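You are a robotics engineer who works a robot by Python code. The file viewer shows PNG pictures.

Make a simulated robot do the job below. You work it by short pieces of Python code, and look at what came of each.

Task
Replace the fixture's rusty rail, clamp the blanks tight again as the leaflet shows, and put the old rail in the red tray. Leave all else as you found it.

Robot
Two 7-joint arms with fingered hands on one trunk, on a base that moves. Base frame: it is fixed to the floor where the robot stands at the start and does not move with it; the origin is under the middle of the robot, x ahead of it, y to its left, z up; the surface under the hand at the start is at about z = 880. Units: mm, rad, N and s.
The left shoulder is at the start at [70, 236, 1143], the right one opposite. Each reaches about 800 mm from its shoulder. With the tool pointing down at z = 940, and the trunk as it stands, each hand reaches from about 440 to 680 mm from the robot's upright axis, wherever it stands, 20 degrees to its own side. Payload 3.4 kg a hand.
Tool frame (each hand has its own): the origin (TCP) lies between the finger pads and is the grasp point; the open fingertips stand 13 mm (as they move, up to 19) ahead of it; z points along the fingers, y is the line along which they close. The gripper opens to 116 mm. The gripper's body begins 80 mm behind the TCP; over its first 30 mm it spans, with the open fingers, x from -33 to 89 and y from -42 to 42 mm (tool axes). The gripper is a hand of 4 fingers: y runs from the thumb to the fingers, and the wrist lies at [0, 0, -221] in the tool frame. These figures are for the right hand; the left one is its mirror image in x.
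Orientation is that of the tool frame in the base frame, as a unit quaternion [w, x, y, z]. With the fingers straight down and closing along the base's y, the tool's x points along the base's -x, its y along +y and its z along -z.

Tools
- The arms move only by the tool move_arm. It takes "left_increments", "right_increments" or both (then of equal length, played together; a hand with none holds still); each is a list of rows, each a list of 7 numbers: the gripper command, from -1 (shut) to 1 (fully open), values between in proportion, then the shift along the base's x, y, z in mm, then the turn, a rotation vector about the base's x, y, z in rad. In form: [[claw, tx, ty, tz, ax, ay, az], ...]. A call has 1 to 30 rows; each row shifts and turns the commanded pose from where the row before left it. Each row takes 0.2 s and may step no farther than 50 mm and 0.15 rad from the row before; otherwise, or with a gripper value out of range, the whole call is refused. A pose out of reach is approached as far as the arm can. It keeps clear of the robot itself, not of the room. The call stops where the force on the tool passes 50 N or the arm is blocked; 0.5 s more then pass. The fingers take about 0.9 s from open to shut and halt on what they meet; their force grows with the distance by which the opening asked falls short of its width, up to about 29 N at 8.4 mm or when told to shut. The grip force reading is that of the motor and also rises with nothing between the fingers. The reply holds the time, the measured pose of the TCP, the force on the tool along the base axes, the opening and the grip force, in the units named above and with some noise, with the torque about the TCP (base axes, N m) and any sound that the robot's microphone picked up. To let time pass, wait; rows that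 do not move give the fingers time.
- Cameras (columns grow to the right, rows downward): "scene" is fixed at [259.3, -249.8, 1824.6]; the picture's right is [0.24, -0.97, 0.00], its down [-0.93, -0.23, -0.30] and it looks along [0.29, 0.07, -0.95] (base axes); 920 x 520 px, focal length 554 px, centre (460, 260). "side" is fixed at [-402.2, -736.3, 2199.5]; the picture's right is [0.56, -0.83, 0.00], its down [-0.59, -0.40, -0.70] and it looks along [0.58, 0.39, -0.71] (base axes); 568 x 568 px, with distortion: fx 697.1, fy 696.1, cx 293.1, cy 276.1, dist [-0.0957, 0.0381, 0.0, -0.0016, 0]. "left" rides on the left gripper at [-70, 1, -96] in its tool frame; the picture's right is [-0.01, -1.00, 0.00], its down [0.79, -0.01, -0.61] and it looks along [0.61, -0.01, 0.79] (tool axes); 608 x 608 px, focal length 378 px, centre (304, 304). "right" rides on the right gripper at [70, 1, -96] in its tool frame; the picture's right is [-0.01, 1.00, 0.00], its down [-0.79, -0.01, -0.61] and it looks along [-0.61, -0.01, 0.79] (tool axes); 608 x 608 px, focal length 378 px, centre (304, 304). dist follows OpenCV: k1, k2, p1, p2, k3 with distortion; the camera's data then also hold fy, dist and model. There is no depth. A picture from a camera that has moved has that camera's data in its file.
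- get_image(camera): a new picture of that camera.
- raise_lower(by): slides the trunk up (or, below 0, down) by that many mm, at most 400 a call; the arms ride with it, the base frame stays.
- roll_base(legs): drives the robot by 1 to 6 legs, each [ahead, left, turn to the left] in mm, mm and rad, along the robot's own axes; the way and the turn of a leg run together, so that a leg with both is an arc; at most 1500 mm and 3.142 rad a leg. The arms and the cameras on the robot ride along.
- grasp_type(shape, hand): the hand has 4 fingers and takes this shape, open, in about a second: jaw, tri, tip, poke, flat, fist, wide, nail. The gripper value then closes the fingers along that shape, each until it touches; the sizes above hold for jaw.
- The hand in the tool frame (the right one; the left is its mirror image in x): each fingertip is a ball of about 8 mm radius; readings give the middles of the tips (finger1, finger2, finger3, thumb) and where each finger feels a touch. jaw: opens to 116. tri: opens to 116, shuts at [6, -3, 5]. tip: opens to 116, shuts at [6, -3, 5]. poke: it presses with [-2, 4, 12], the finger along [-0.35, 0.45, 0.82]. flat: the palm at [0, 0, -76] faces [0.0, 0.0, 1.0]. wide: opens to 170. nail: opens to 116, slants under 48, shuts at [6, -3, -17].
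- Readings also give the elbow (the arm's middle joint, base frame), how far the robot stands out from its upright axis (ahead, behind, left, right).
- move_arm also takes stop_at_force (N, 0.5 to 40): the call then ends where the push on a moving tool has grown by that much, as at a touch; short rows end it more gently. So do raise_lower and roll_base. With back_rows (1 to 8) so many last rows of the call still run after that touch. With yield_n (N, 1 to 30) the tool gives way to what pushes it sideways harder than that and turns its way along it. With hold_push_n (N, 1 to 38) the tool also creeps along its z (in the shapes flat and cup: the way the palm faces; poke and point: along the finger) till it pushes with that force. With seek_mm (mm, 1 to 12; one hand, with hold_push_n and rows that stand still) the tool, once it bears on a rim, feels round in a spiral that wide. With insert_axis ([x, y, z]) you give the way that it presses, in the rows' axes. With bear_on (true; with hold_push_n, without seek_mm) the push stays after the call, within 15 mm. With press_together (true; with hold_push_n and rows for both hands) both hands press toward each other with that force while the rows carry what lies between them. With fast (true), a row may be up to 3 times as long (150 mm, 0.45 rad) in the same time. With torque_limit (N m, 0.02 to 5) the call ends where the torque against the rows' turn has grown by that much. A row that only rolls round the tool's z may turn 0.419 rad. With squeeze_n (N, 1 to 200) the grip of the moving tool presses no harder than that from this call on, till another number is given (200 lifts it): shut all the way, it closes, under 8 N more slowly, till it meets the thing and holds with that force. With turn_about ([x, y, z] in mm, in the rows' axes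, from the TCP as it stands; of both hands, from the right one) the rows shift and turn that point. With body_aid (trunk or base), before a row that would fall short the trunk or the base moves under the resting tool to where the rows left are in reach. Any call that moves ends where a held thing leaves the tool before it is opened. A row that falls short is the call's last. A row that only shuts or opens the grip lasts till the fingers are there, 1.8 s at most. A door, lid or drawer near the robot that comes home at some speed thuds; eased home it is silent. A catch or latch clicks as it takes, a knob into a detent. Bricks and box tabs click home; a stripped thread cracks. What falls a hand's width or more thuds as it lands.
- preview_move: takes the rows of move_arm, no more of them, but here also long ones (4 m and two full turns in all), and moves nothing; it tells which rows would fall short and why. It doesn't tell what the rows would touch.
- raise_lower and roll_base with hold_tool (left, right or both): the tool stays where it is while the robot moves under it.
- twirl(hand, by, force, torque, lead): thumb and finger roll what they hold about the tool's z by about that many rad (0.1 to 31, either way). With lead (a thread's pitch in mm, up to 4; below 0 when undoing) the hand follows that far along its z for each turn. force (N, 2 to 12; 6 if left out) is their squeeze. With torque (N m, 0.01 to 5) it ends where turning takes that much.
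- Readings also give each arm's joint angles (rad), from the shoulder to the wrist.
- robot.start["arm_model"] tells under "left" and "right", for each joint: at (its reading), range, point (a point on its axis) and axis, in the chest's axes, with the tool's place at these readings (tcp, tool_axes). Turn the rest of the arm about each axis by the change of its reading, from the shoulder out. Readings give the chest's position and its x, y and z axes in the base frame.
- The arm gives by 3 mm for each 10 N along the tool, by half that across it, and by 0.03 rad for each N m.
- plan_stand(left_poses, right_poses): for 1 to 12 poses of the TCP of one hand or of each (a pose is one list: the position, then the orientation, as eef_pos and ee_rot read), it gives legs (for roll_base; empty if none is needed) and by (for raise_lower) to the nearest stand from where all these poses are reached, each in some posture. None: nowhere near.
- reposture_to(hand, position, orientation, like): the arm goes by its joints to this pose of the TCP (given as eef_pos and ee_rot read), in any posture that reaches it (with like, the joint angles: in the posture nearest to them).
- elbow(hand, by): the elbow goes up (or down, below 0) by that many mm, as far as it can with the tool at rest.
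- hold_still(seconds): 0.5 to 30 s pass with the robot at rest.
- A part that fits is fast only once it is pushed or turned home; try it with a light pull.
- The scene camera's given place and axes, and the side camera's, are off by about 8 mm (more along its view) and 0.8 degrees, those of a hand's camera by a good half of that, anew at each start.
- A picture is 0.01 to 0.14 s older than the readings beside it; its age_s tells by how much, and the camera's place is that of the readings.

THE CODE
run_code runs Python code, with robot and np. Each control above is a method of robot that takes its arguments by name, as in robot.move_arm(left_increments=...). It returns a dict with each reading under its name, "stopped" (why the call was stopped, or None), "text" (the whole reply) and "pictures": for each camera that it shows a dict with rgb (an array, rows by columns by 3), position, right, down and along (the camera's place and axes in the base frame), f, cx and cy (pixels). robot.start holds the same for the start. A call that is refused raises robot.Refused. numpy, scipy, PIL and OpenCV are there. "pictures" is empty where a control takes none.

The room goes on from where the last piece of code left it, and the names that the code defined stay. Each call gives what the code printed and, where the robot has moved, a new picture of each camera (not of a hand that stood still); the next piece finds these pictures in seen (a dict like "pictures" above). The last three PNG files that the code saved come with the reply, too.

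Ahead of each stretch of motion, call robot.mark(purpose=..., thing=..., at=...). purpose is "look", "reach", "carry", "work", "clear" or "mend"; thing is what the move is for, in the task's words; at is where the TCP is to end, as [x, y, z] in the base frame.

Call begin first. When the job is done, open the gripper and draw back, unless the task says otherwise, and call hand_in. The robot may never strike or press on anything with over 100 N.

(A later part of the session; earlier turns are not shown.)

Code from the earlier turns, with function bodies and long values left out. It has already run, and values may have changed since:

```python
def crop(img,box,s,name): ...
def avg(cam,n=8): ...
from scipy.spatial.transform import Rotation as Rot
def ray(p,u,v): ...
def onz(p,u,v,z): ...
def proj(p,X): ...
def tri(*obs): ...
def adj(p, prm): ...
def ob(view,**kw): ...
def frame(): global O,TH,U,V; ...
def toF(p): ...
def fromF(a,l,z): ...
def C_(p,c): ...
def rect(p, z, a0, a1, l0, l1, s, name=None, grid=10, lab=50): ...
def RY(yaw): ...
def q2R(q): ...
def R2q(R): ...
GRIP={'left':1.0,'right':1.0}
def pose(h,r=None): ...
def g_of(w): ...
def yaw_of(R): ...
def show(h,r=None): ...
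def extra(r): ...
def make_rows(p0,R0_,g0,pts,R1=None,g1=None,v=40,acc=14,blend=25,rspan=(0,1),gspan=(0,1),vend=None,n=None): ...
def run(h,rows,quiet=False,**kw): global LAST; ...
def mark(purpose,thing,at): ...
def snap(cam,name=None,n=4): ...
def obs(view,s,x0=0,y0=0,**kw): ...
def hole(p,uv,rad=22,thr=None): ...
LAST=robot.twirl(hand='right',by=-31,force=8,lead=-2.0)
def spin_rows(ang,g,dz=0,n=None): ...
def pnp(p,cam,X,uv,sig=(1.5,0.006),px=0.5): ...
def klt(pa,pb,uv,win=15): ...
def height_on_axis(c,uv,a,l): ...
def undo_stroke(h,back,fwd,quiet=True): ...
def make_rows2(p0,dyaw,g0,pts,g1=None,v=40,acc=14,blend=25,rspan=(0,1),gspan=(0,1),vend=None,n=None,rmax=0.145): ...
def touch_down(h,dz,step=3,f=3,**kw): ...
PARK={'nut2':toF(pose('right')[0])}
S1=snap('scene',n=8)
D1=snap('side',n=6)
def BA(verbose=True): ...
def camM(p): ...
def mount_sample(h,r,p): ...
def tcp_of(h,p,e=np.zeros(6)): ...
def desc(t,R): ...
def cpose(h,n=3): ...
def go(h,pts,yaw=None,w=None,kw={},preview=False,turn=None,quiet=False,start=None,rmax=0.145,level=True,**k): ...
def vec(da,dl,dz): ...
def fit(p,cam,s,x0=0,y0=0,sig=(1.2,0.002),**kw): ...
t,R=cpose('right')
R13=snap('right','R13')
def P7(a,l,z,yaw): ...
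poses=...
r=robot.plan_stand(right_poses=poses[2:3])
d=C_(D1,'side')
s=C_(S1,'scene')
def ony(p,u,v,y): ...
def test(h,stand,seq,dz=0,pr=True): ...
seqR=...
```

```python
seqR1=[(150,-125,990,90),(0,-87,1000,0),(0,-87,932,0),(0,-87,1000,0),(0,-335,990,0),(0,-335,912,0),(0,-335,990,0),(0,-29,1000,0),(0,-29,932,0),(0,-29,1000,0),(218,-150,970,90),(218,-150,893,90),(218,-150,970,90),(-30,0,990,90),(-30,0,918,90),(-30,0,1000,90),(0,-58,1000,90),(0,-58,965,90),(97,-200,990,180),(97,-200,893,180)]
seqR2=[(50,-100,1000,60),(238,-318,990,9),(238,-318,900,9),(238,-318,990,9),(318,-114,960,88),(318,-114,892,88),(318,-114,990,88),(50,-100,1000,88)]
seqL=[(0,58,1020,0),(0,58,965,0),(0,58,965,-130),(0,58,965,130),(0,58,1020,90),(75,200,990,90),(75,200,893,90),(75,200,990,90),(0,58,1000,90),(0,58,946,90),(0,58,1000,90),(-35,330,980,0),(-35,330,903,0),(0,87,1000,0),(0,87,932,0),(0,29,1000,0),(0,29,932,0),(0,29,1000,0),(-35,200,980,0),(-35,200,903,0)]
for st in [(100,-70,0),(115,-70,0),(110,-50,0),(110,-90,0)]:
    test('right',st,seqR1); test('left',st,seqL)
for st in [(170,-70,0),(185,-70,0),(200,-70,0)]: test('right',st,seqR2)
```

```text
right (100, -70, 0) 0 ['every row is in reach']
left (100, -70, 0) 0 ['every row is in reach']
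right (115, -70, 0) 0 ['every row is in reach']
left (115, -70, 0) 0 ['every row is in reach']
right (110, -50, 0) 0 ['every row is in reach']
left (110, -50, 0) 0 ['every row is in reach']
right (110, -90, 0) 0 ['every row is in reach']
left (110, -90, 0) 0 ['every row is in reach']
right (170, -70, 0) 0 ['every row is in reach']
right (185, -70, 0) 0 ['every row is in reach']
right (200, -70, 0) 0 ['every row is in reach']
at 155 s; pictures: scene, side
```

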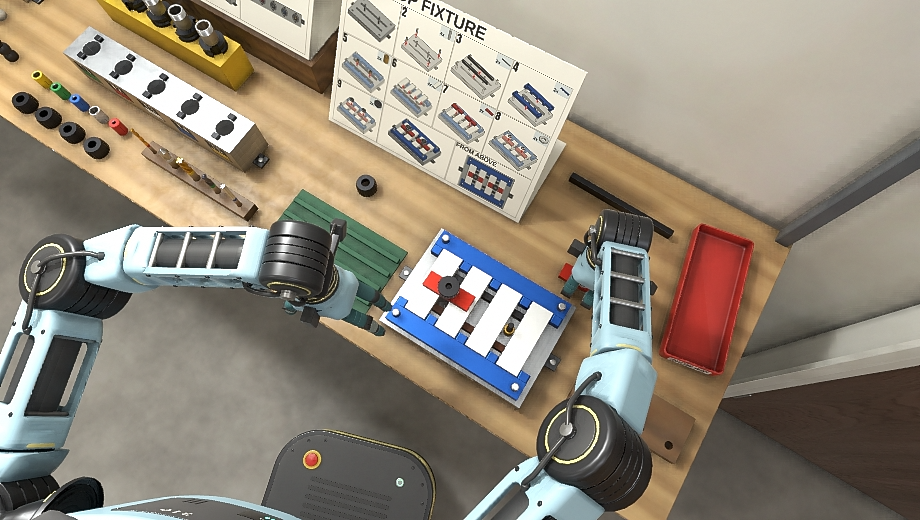

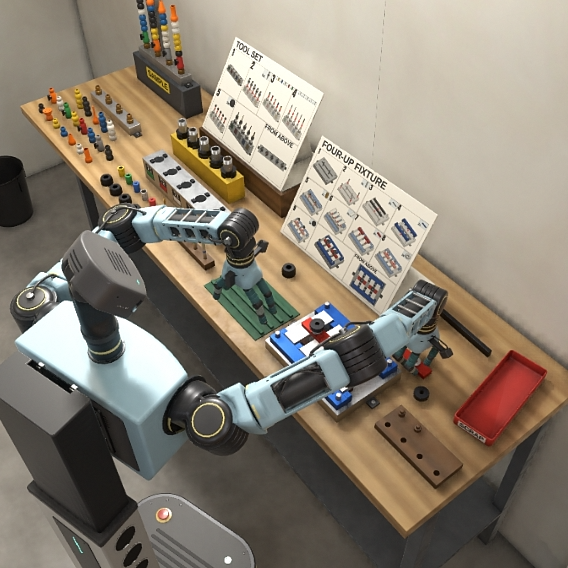

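```python
mark('clear','right strap with its washer',(150,-125,960))
run('right',[[g_of(42),0,0,0,0,0,0]],quiet=True)
a,l,z=PARK['strap2']
sh=np.array([105,-70,0.]); da,dl=sh@V,sh@U
mark('reach','rightmost blank',(0,-87,1005))
go('right',[(a,l,1005),(-da,-87-dl,1005)],yaw=0,w=48,rspan=(0.15,1),blend=60)
LAST=robot.roll_base(legs=[[105,-70,0]]); show('right'); show('left'); print(LAST['robot x, y, heading'],extra(LAST))
R14=snap('right','R14'); L1=snap('left','L1'); crop(R14['rgb'],(0,0,608,440),2.5,'a.png'); crop(L1['rgb'],(0,0,608,440),2.5,'b.png')
```

```text
right t 160.6 F-frame [-122.72  -53.1  1005.5 ] yaw-TH 0.15 tilt [0.57 0.09] F [ 0.66  0.22 -0.4 ] T [0.0, 0.0, -0.01] w 48.1 gf 0.0 stop None
    ["right joints allow a turn about the tool's z of: [0.349, -5.934]"]
   by camera: [-123.09  -54.54 1005.65] yaw 0.07 tilt [0.53 0.1 ]
right t 162.8 F-frame [  -0.79  -87.42 1003.6 ] yaw-TH 0.01 tilt [0.45 0.07] F [ 1.67 -0.92  0.4 ] T [-0.05, 0.06, 0.01] w 48.1 gf 0.0 stop None
left t 162.8 F-frame [  -4.64  134.27 1036.9 ] yaw-TH 18.20 tilt [-0.14  0.07] F [-0.63  0.63  0.1 ] T [0.0, -0.01, 0.02] w 115.9 gf 0.2 stop None
[103.7, -69.3, -0.001] []
at 163 s; pictures: scene, right, left, side, a.png, b.png
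```

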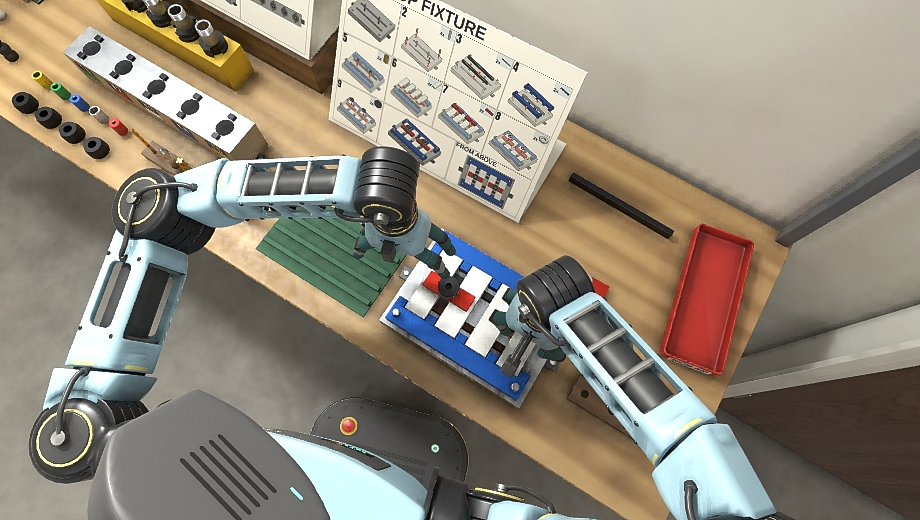

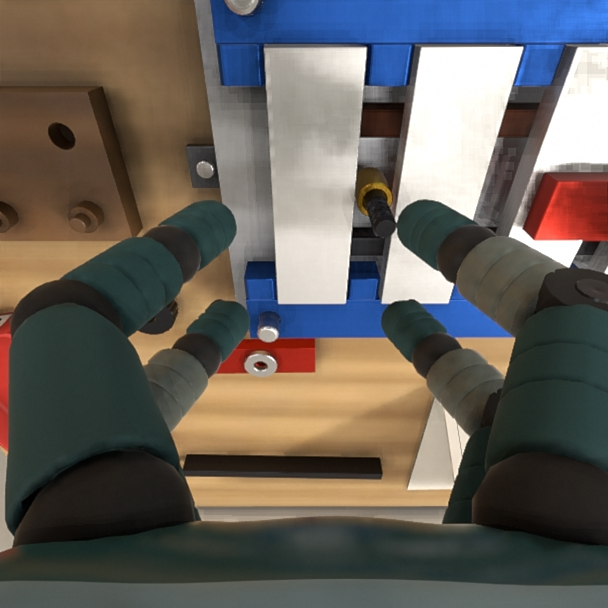

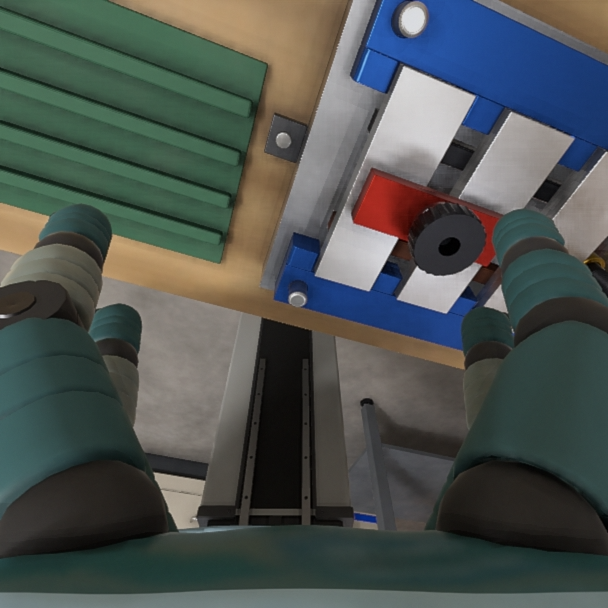

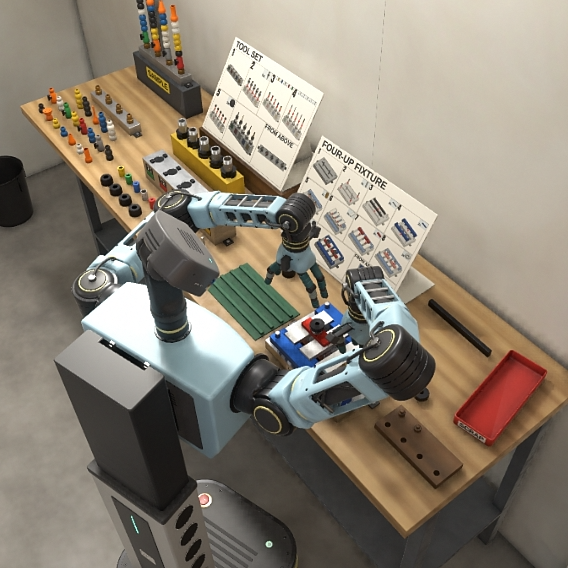

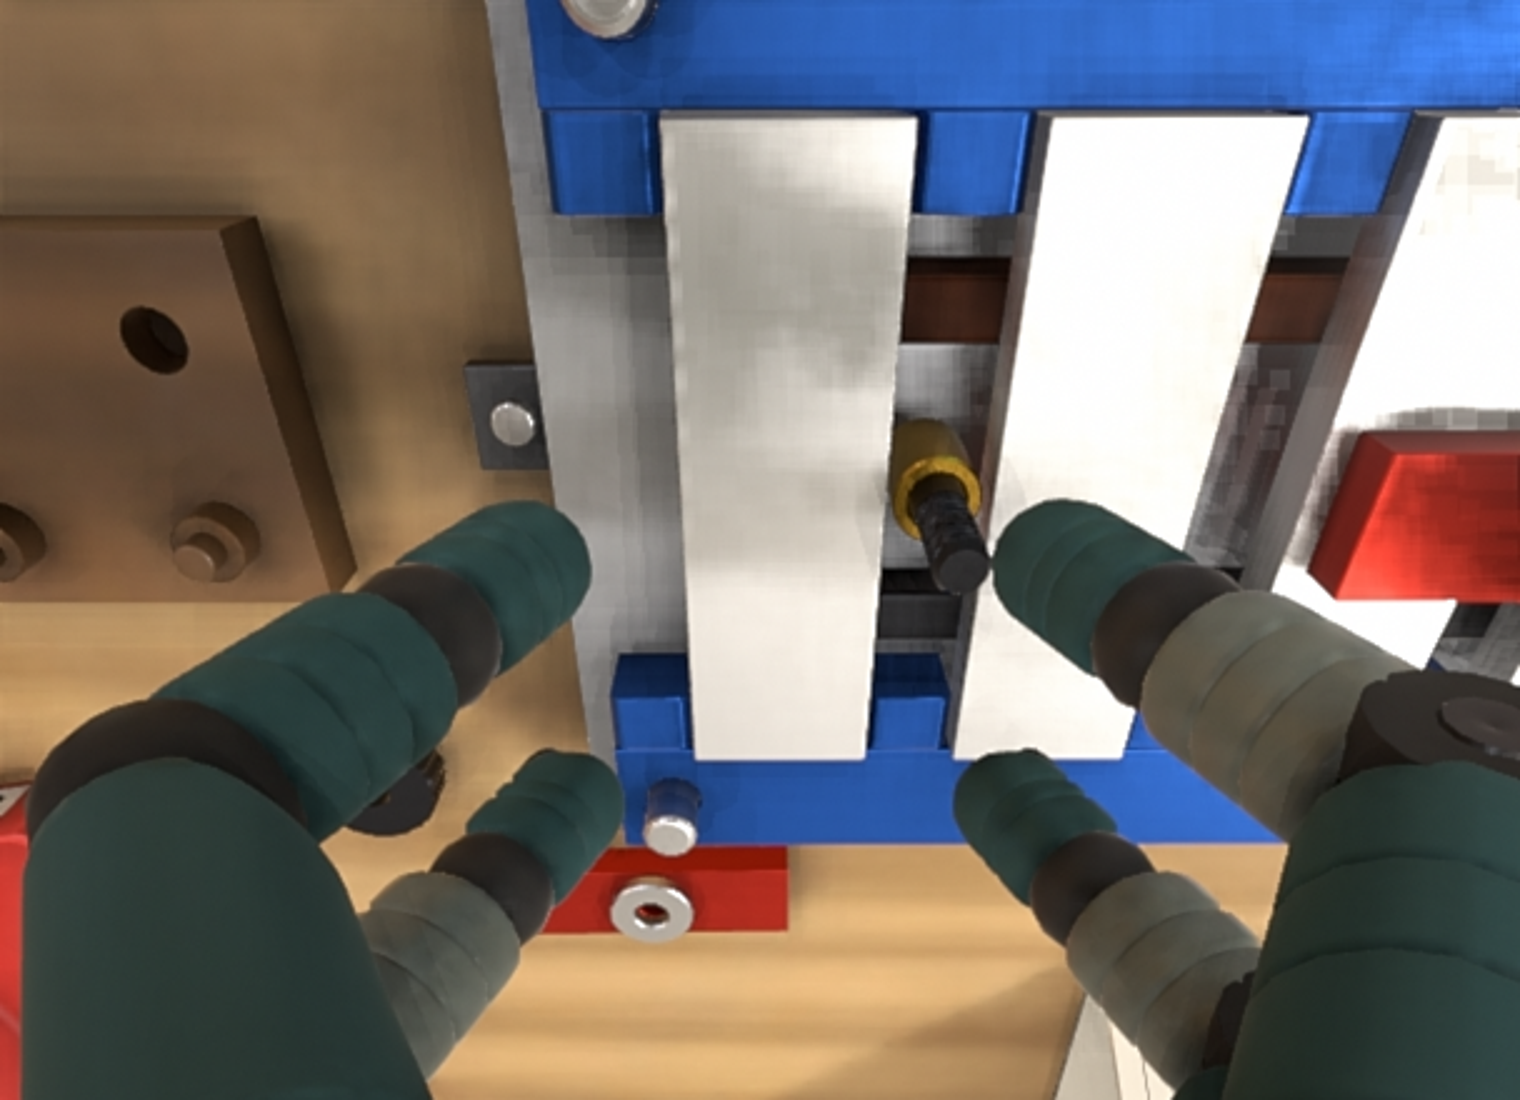

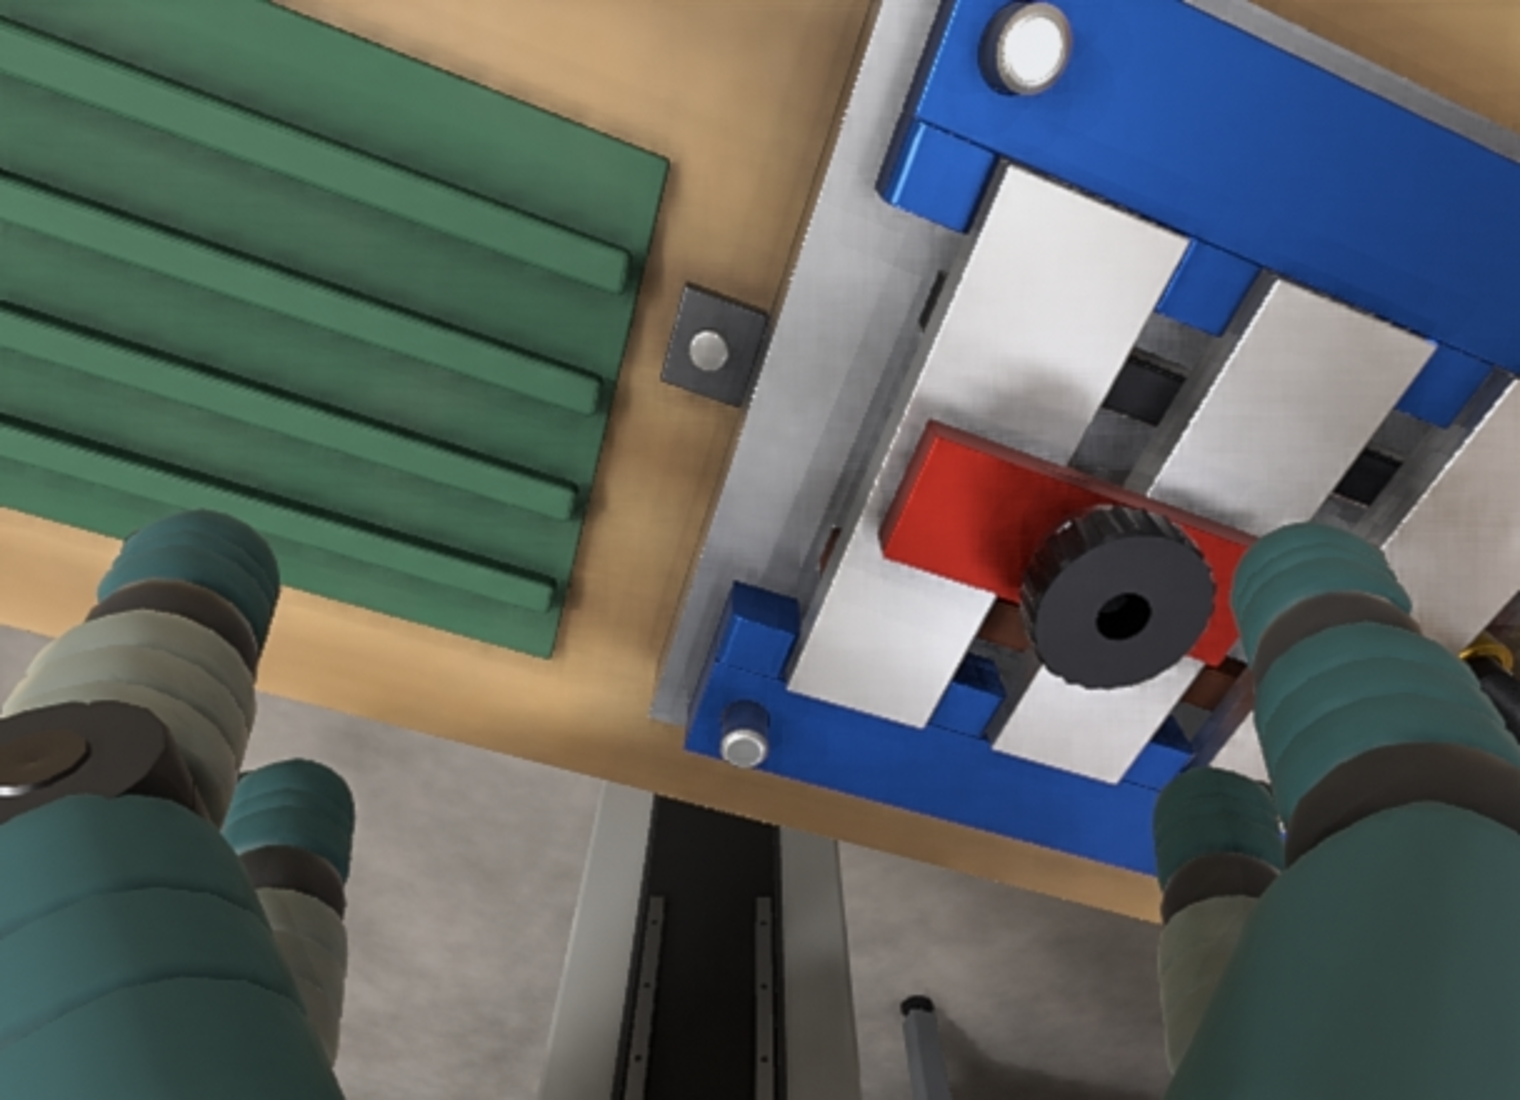

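```python
c14,t14=fit(R14,'right',2.5,b4NR=(661,119),b4NL=(916,118),b3NR=(1053,117),b3NL=(1307,117),b4FR=(694,758),b4FL=(864,759),b3FR=(954,758),b3FL=(1121,758),FR=(670,837),nut2tip=(964,571),tabR=(512,424),cNRi=(541,109),h1=(154,340))
print(desc(*tcp_of('right',R14)))
cl1,tl1=fit(L1,'left',2.5,FL=(1035,47),NL=(744,749),nut1=(1123,616),b1FL=(1011,167),b1FR=(1189,240),b2FL=(1279,279),b2FR=(1435,343),b1NL=(787,687),b1NR=(922,725),b2NL=(993,748),b2NR=(1116,783),matFR=(667,160),matNR=(550,658))
print(desc(*tcp_of('left',L1)))
def level(h,R):
    # rotation vector that brings the tool's z straight down
    z=R.as_matrix()[:,2]; return np.cross(z,[0,0,-1.])
def go(h,pts,yaw=None,w=None,kw={},preview=False,turn=None,quiet=False,start=None,rmax=0.142,lev=True,**k):
    p,R=cpose(h) if start is None else start
    cur=yaw_of(R)-TH; dyaw=0.
    if yaw is not None:
        dyaw=(yaw-cur+np.pi)%(2*np.pi)-np.pi
        if turn is not None: dyaw+=2*np.pi*np.round((turn-dyaw)/(2*np.pi))
    elif turn is not None: dyaw=turn
    rows=make_rows2(p,dyaw,GRIP[h],[fromF(*q) for q in pts],None if w is None else g_of(w),rmax=rmax,**k)
    if lev and abs(dyaw)<0.1:
        lv=level(h,R)
        if np.linalg.norm(lv)>0.003:
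            for r_ in rows: r_[4]+=float(lv[0])/len(rows); r_[5]+=float(lv[1])/len(rows)
    if preview: print(len(rows),robot.preview_move(**{h+'_increments':rows})['text']); return rows
    r=run(h,rows,quiet=quiet,**kw)
    if not quiet: print('   by camera:',desc(*cpose(h)))
    return r
mark('reach','rightmost blank',(0,-88,932))
go('right',[(-1,-88.5,950)],yaw=0,w=46,start=t14,v=25,acc=10)
R15=snap('right','R15'); crop(R15['rgb'],(0,0,608,440),2.5,'a.png'); print(LAST['right_fingertips'])
```

```text
fit rms 0.34 e [-0.11 -0.06 -1.08] true TCP [  -0.85  -87.94 1004.72] yaw 0.02 tilt [0.49 0.23]
[  -0.06  -87.81 1003.96] yaw -0.02 tilt [0.54 0.27]
fit rms 1.05 e [-0.68  0.86 -0.82] true TCP [  -4.64  133.52 1038.73] yaw 18.17 tilt [-0.19 -0.08]
[  -4.16  133.02 1037.47] yaw 18.05 tilt [-0.1  -0.11]
right t 164.3 F-frame [ -2.05 -87.1  950.4 ] yaw-TH 0.01 tilt [-0.02  0.11] F [-0.47  0.16 -1.1 ] T [0.01, 0.0, 0.01] w 46.3 gf 0.0 stop None
    ["right joints allow a turn about the tool's z of: [0.349, -5.934]"]
   by camera: [ -1.14 -88.09 949.72] yaw 0.03 tilt [0.1 0.2]
[[19.1, 30.7, 5.8], [-19.6, 30.7, 4.7], [-18.7, -31.4, 3.7], [18.6, -31.4, 4.5]]
at 164 s; pictures: scene, right, side, a.png
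```

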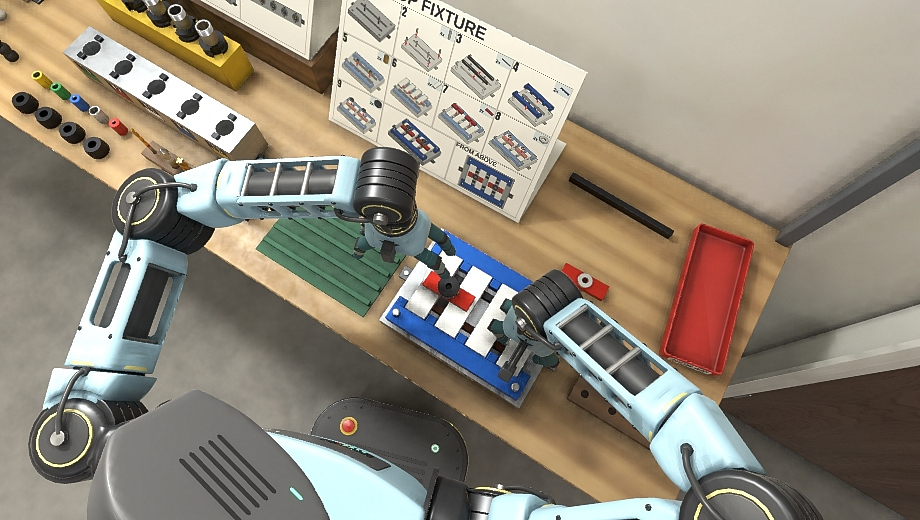

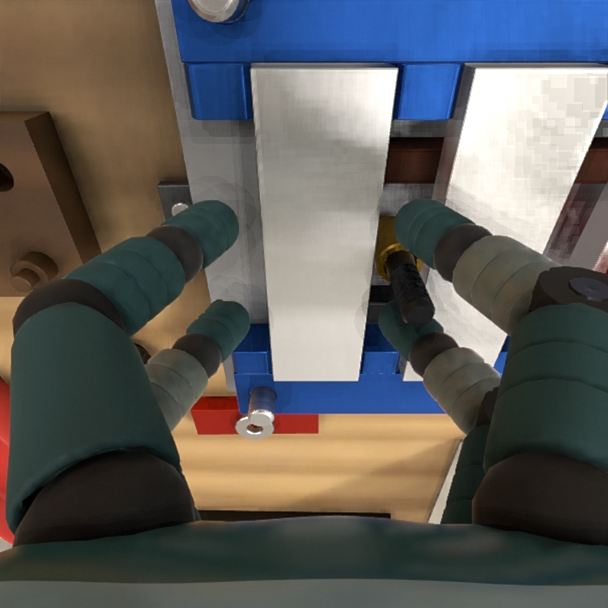

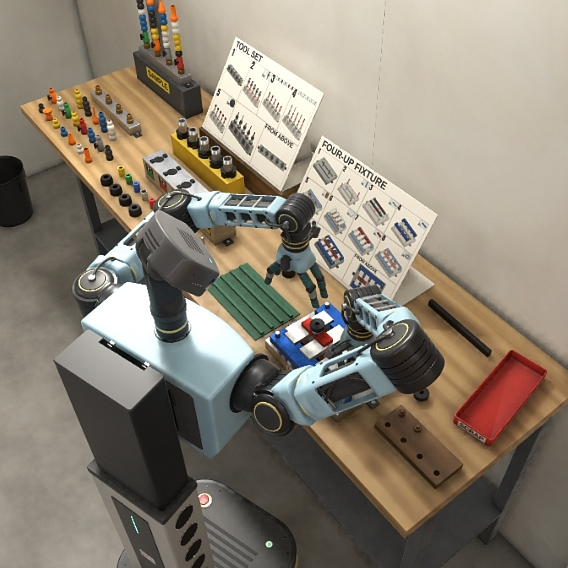

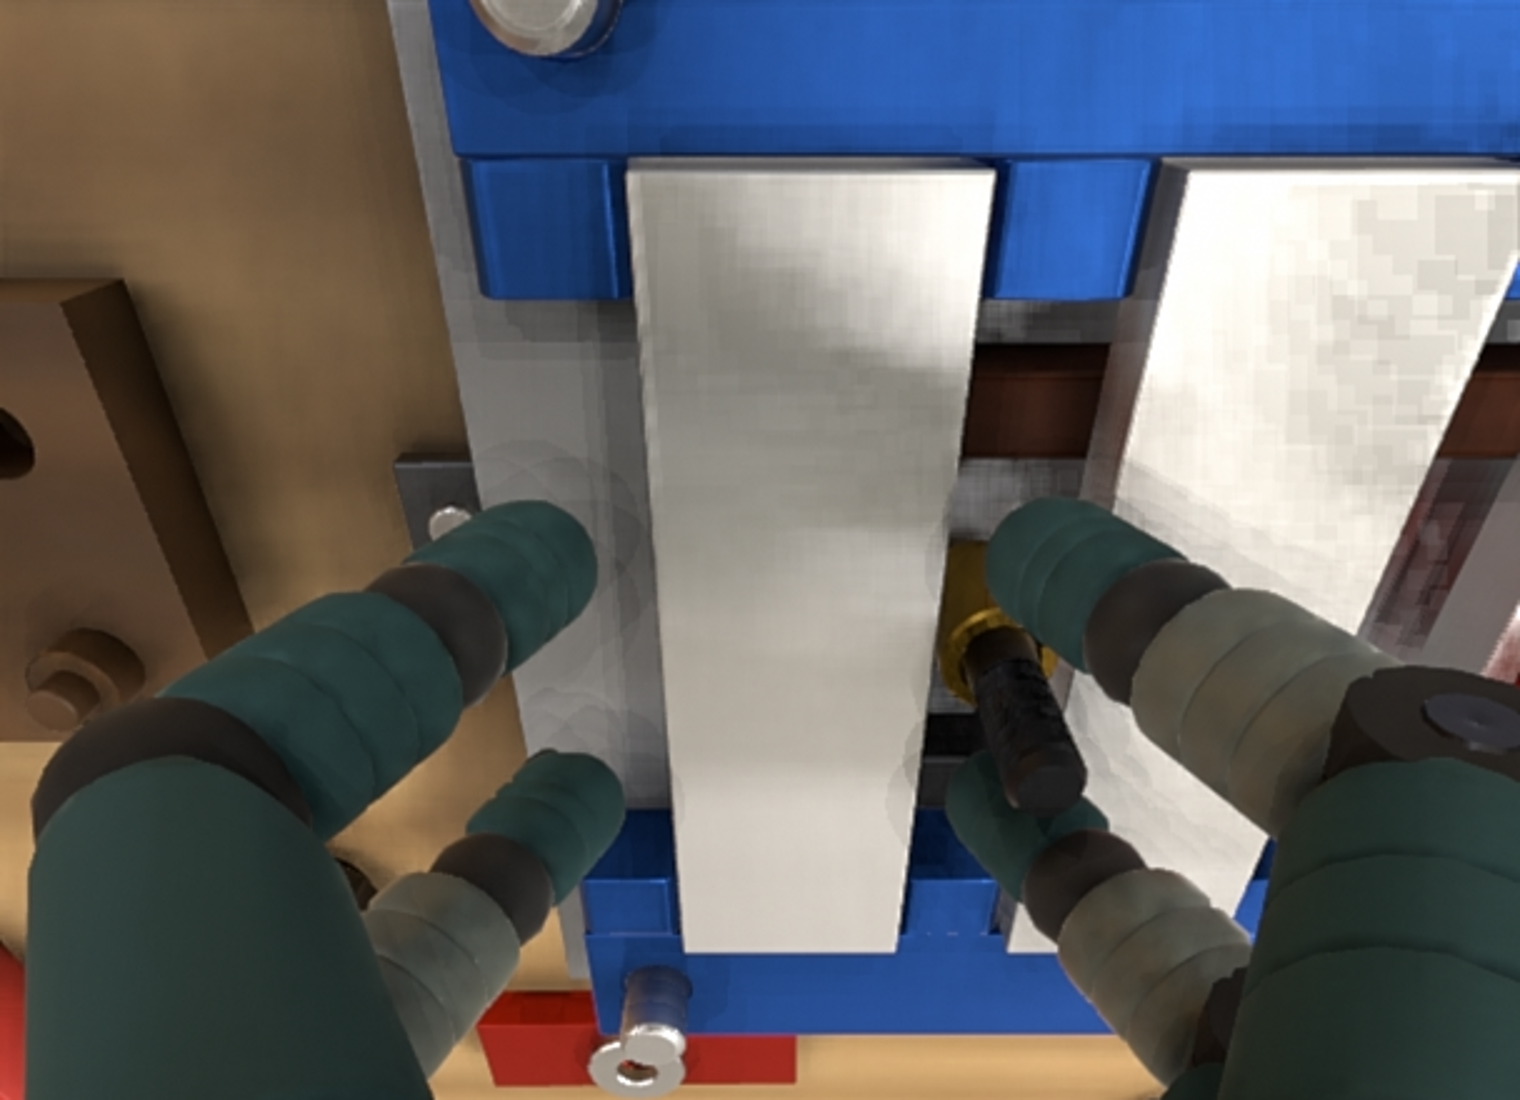

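```python
c15,t15=fit(R15,'right',2.5,b4NR=(629,172),b4NL=(994,171),b3NR=(1190,171),b4FR=(684,952),b4FL=(895,953),b3FR=(1006,953),FR=(652,1047),nut2tip=(1050,788),cNRi=(453,155))
go('right',[(-0.3,-89.4,945),(-0.3,-89.4,933)],start=t15,v=4,acc=4,blend=1,kw=dict(stop_at_force=4))
R16=snap('right','R16'); crop(R16['rgb'],(0,0,608,440),2.5,'a.png')
```

```text
fit rms 0.48 e [-0.65 -0.57 -0.14] true TCP [ -1.76 -88.63 949.43] yaw 0.08 tilt [0.05 0.22]
right t 166.3 F-frame [ -1.56 -89.25 933.3 ] yaw-TH 0.01 tilt [-0.06 -0.36] F [-0.39 -2.97  1.7 ] T [0.07, -0.01, -0.03] w 46.4 gf 0.1 stop None
    ['right_touch: [[18.9, 40.2, -1.0], [-18.7, 40.9, -0.4], -, -]', "right joints allow a turn about the tool's z of: [0.349, -5.934]"]
   by camera: [  0.11 -89.35 933.91] yaw 0.09 tilt [-0.24 -0.33]
at 166 s; pictures: scene, right, side, a.png
```

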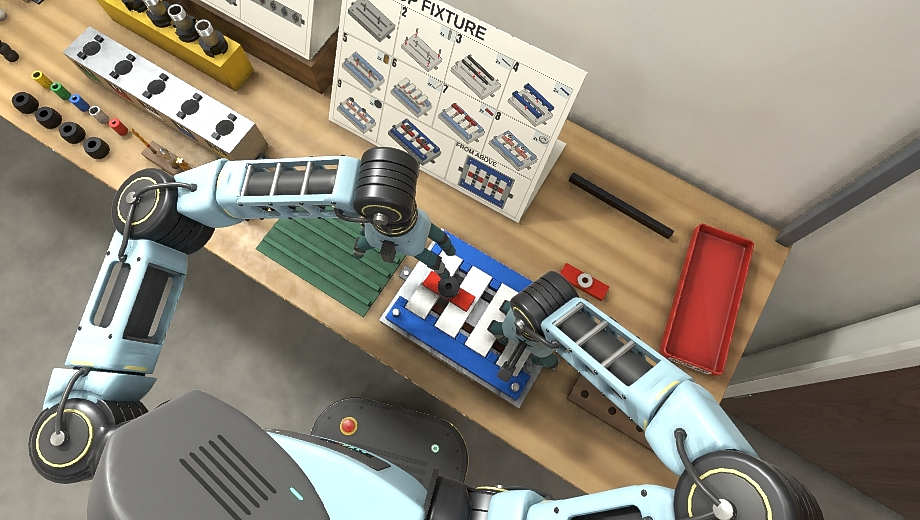

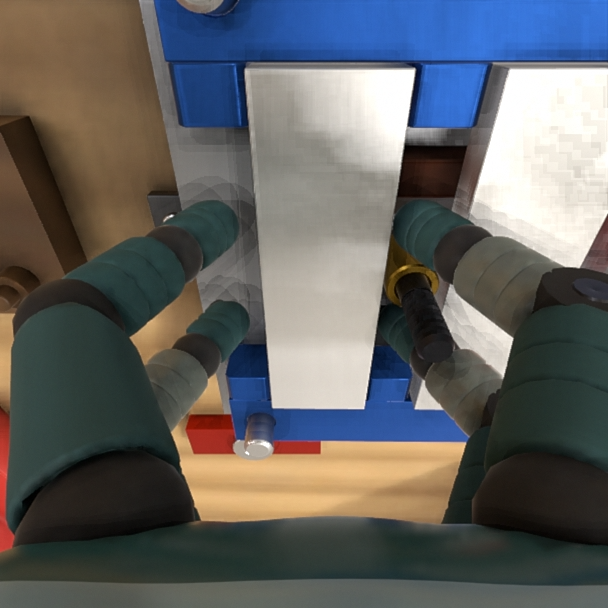

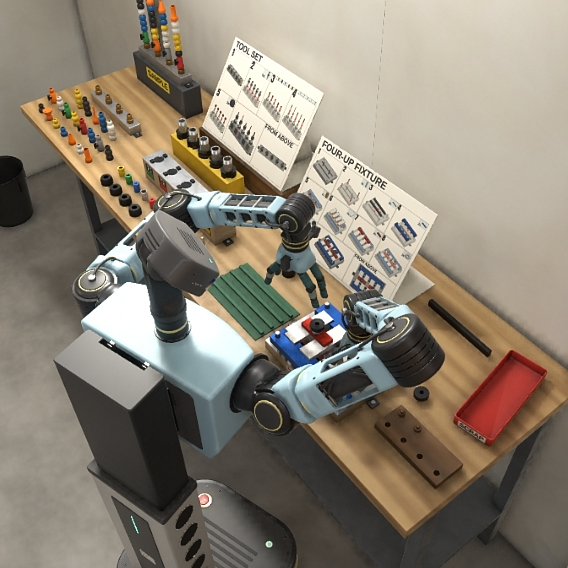

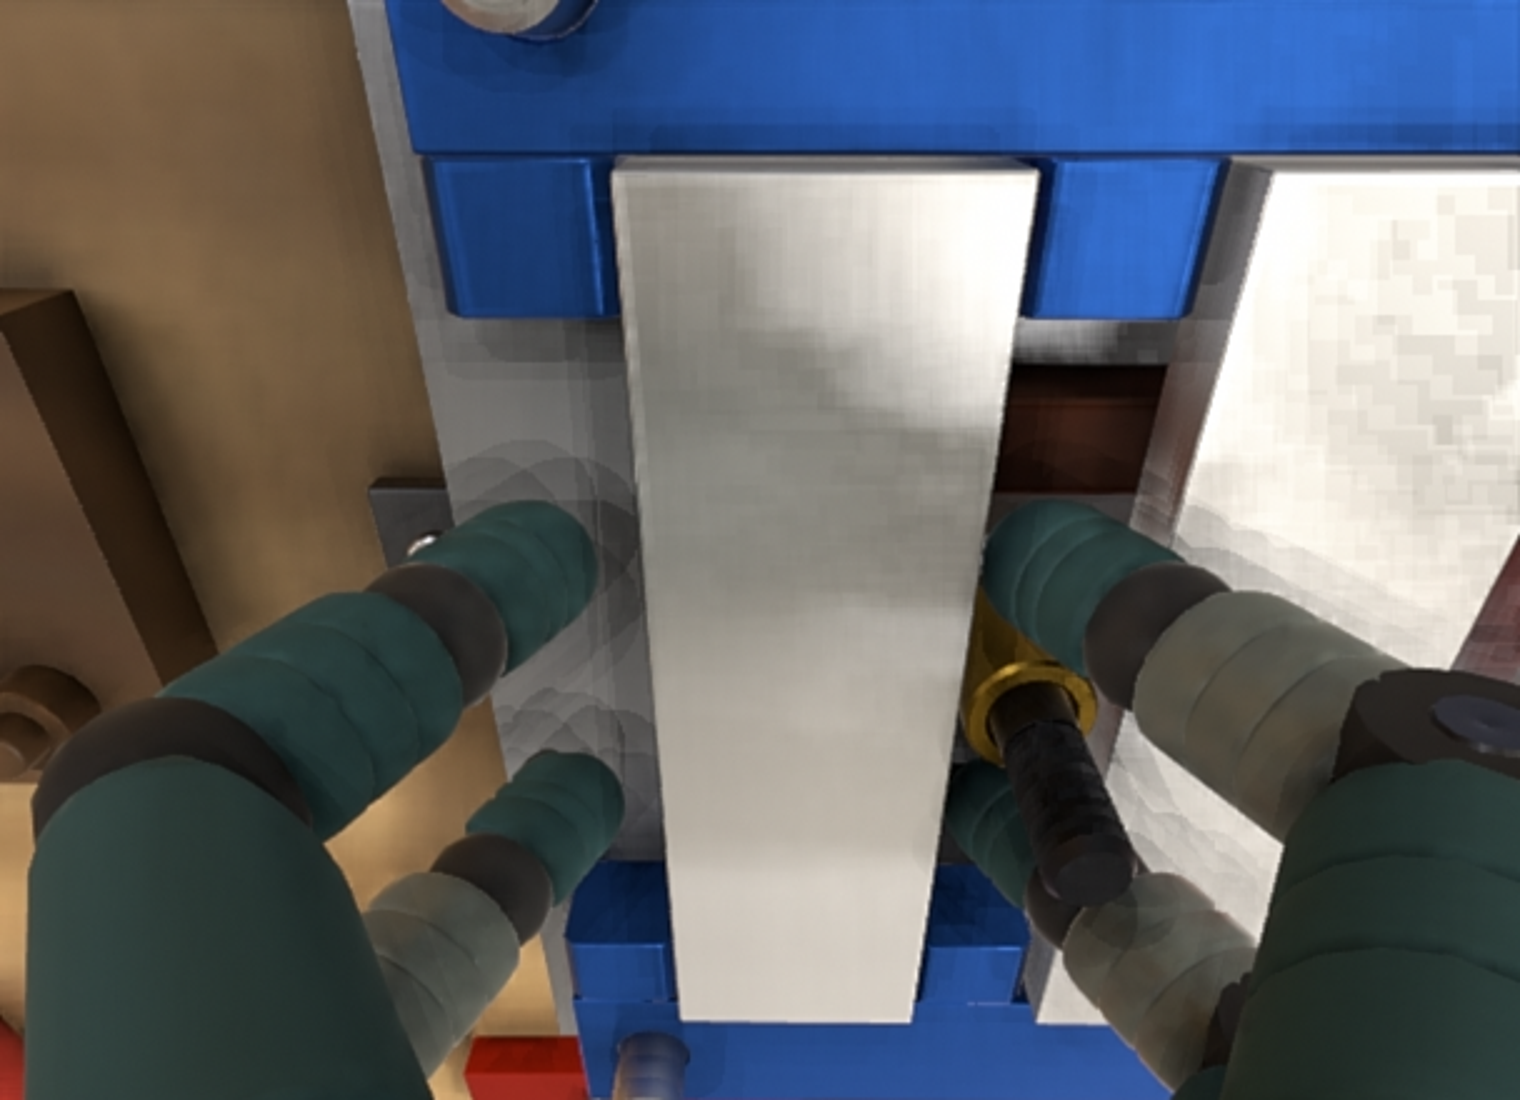

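```python
run('right',[[g_of(41)]+vec(0,2.2,0)+[0,0,0],[-1,0,0,0,0,0,0]],squeeze_n=22)
print(LAST['right_fingertips'])
R17=snap('right','R17')
mark('carry','rightmost blank',(0,-335,912))
run('right',[[-1]+vec(0.1*z,0,z)+[0,0,0] for z in (2,4,6,8)],stop_at_force=14)
R18=snap('right','R18'); crop(R17['rgb'],(0,0,608,440),2.5,'a.png'); crop(R18['rgb'],(0,0,608,440),2.5,'b.png'); print(desc(*cpose('right')))
```

```text
right t 167.1 F-frame [ -0.34 -85.27 931.8 ] yaw-TH 0.01 tilt [-0.21 -0.15] F [-0.54  0.03  0.1 ] T [-0.04, -0.01, 0.01] w 37.6 gf 21.8 stop None
    ['right_touch: [[19.2, 18.1, 3.9], [-19.3, 18.9, 2.8], [-18.5, -19.9, 3.3], [18.2, -20.3, 3.5]]', "right joints allow a turn about the tool's z of: [0.349, -5.934]"]
[[18.6, 23.1, 3.8], [-18.8, 22.9, 2.5], [-18.8, -24.7, 2.3], [18.1, -25.3, 2.8]]
right t 168.6 F-frame [  2.85 -85.38 953.9 ] yaw-TH 0.15 tilt [-0.21 -0.15] F [ 0.1   0.35 -1.3 ] T [0.0, 0.0, -0.02] w 37.6 gf 21.0 stop None
    ['right_touch: [[19.0, 18.0, 3.1], [-18.9, 18.9, 3.6], [-19.2, -20.2, 3.0], [17.7, -20.7, 3.6]]', "right joints allow a turn about the tool's z of: [0.349, -5.934]"]
[  2.4  -85.8  954.54] yaw 0.10 tilt [-0.13 -0.14]
at 169 s; pictures: scene, right, side, a.png, b.png
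```

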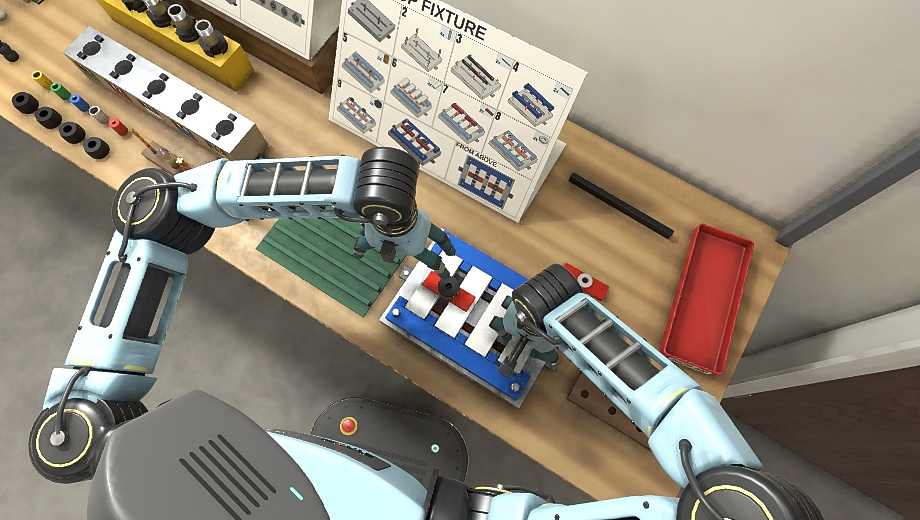

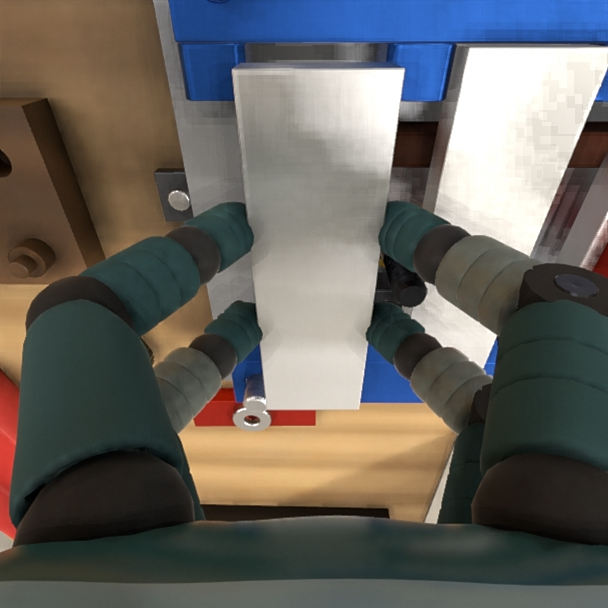

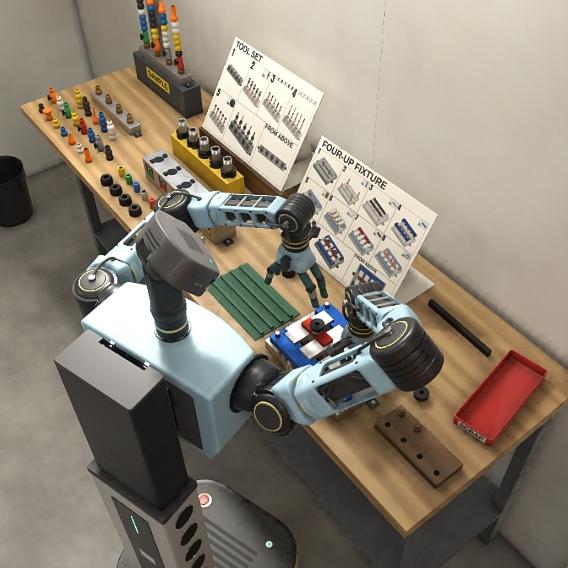

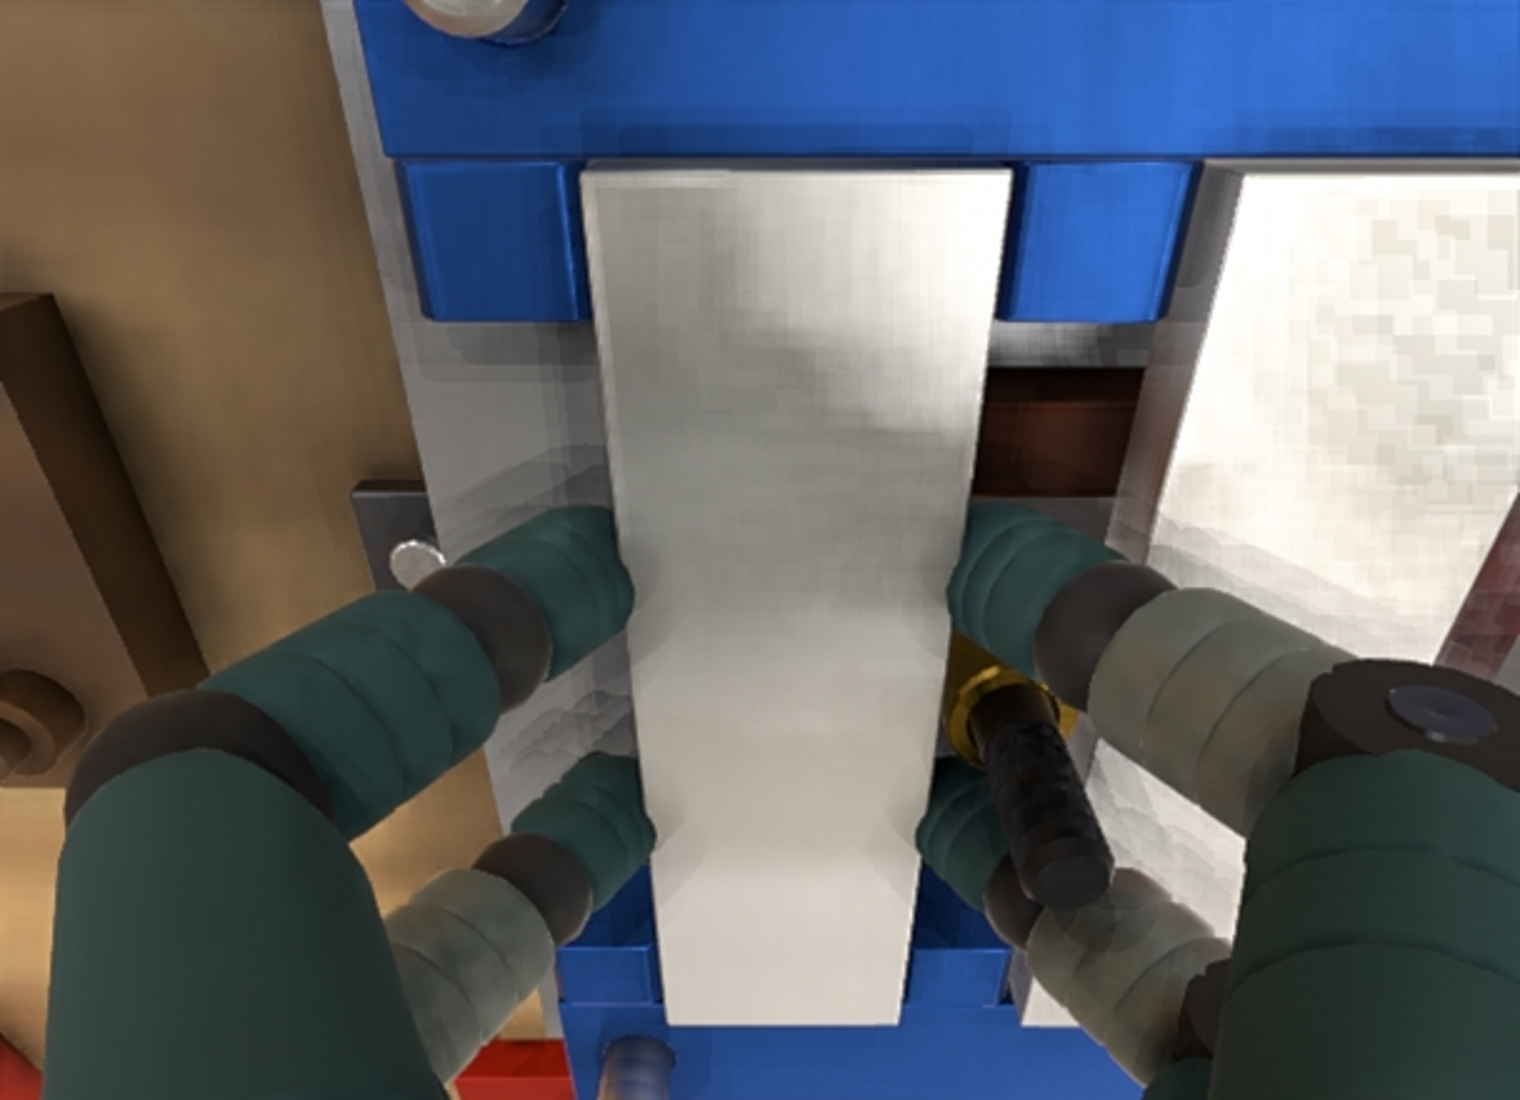

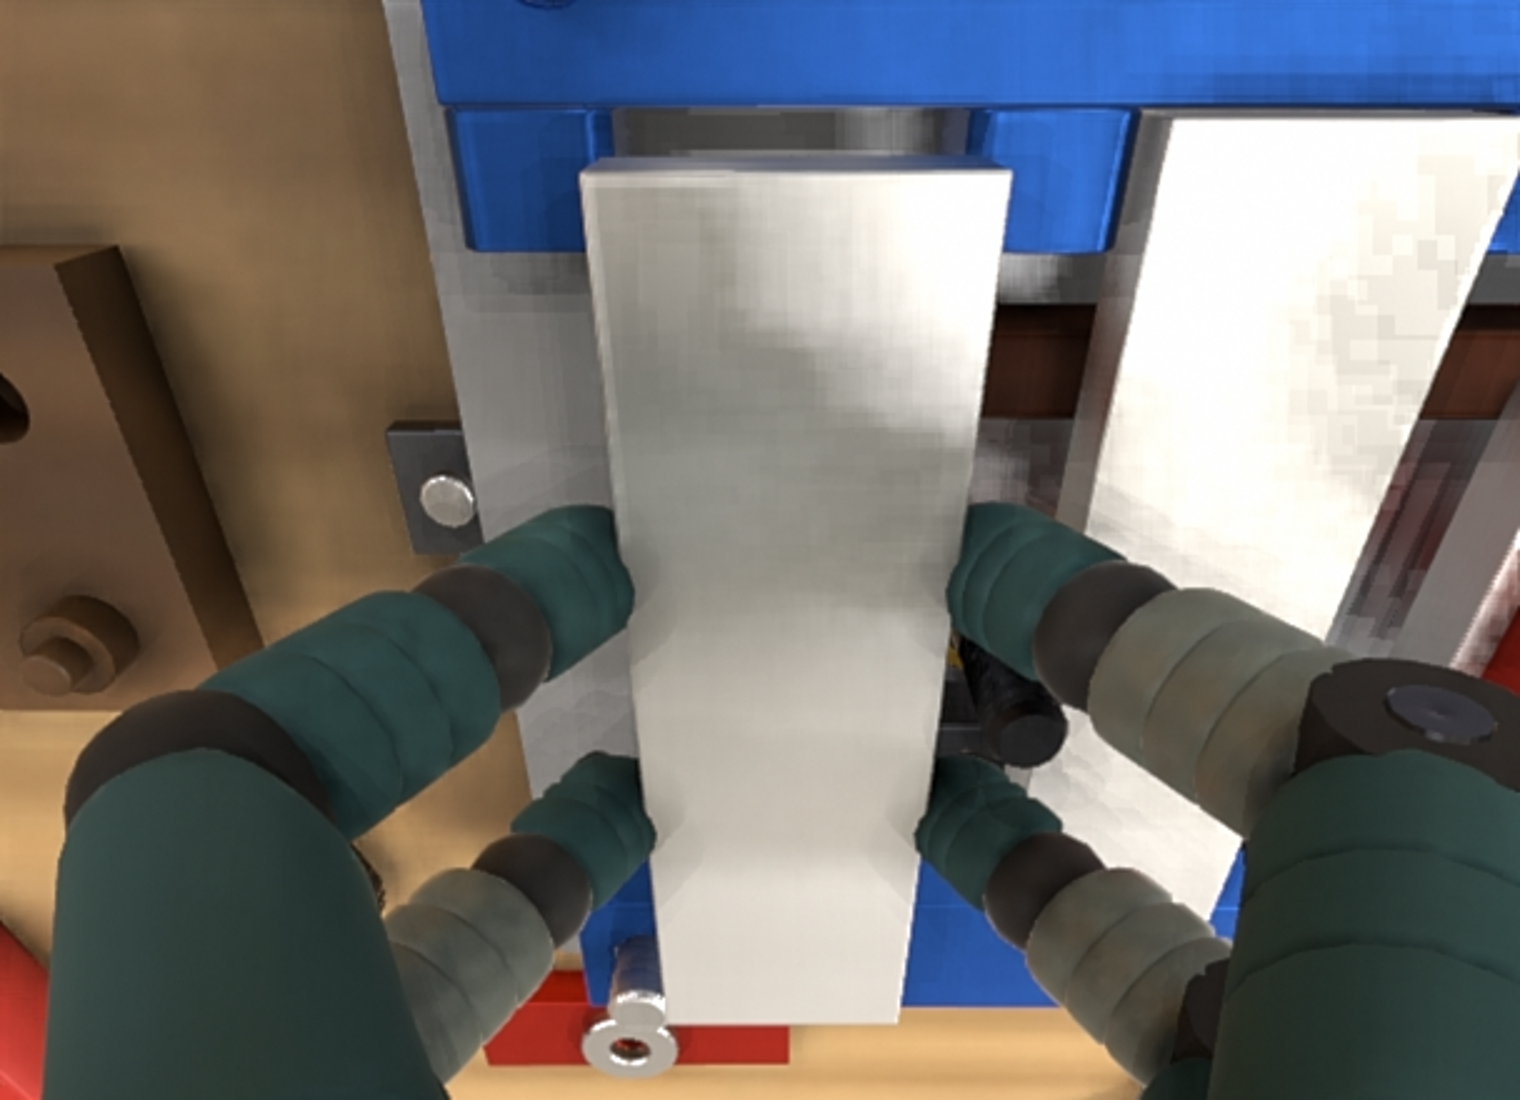

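```python
go('right',[(2,-87,990),(0,-335,985),(0,-335,920)],yaw=0,v=40,acc=12,blend=[25,40])
touch_down('right',12,step=2,f=4)
t,R=cpose('right'); PARK['b4']=toF(t); print(desc(t,R))
R19=snap('right','R19')
```

```text
right t 171.5 F-frame [   0.59 -333.3   920.5 ] yaw-TH 0.15 tilt [-0.32 -0.17] F [-0.6   0.22 -1.8 ] T [0.0, -0.01, 0.02] w 37.6 gf 21.8 stop None
    ['right_touch: [[18.8, 17.7, 3.3], [-18.7, 17.5, 2.8], [-18.6, -20.2, 3.1], [18.2, -19.7, 4.3]]', "right joints allow a turn about the tool's z of: [1.396, -4.887]"]
   by camera: [   0.58 -334.17  920.9 ] yaw 0.04 tilt [-0.17 -0.22]
right t 173.4 F-frame [  -0.3  -334.75  911.2 ] yaw-TH 0.15 tilt [-0.09 -0.13] F [0.26 1.14 0.8 ] T [0.01, -0.07, 0.01] w 37.6 gf 21.9 stop stopped in row 6 (right hand): the force on the tool changed by as much as was asked; the commanded pose now lies on the row's line, as far along as the tool got
    ['right_touch: [[19.0, 18.1, 4.3], [-18.5, 19.3, 4.4], [-18.7, -20.4, 4.0], [18.5, -19.7, 2.8]]', "right joints allow a turn about the tool's z of: [1.396, -4.887]", "stopped in row 6 (right hand): the force on the tool changed by as much as was asked; the commanded pose now lies on the row's line, as far along as the tool got"]
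[   1.22 -334.39  911.04] yaw 0.10 tilt [-0.05 -0.16]
at 173 s; pictures: scene, right, side
```

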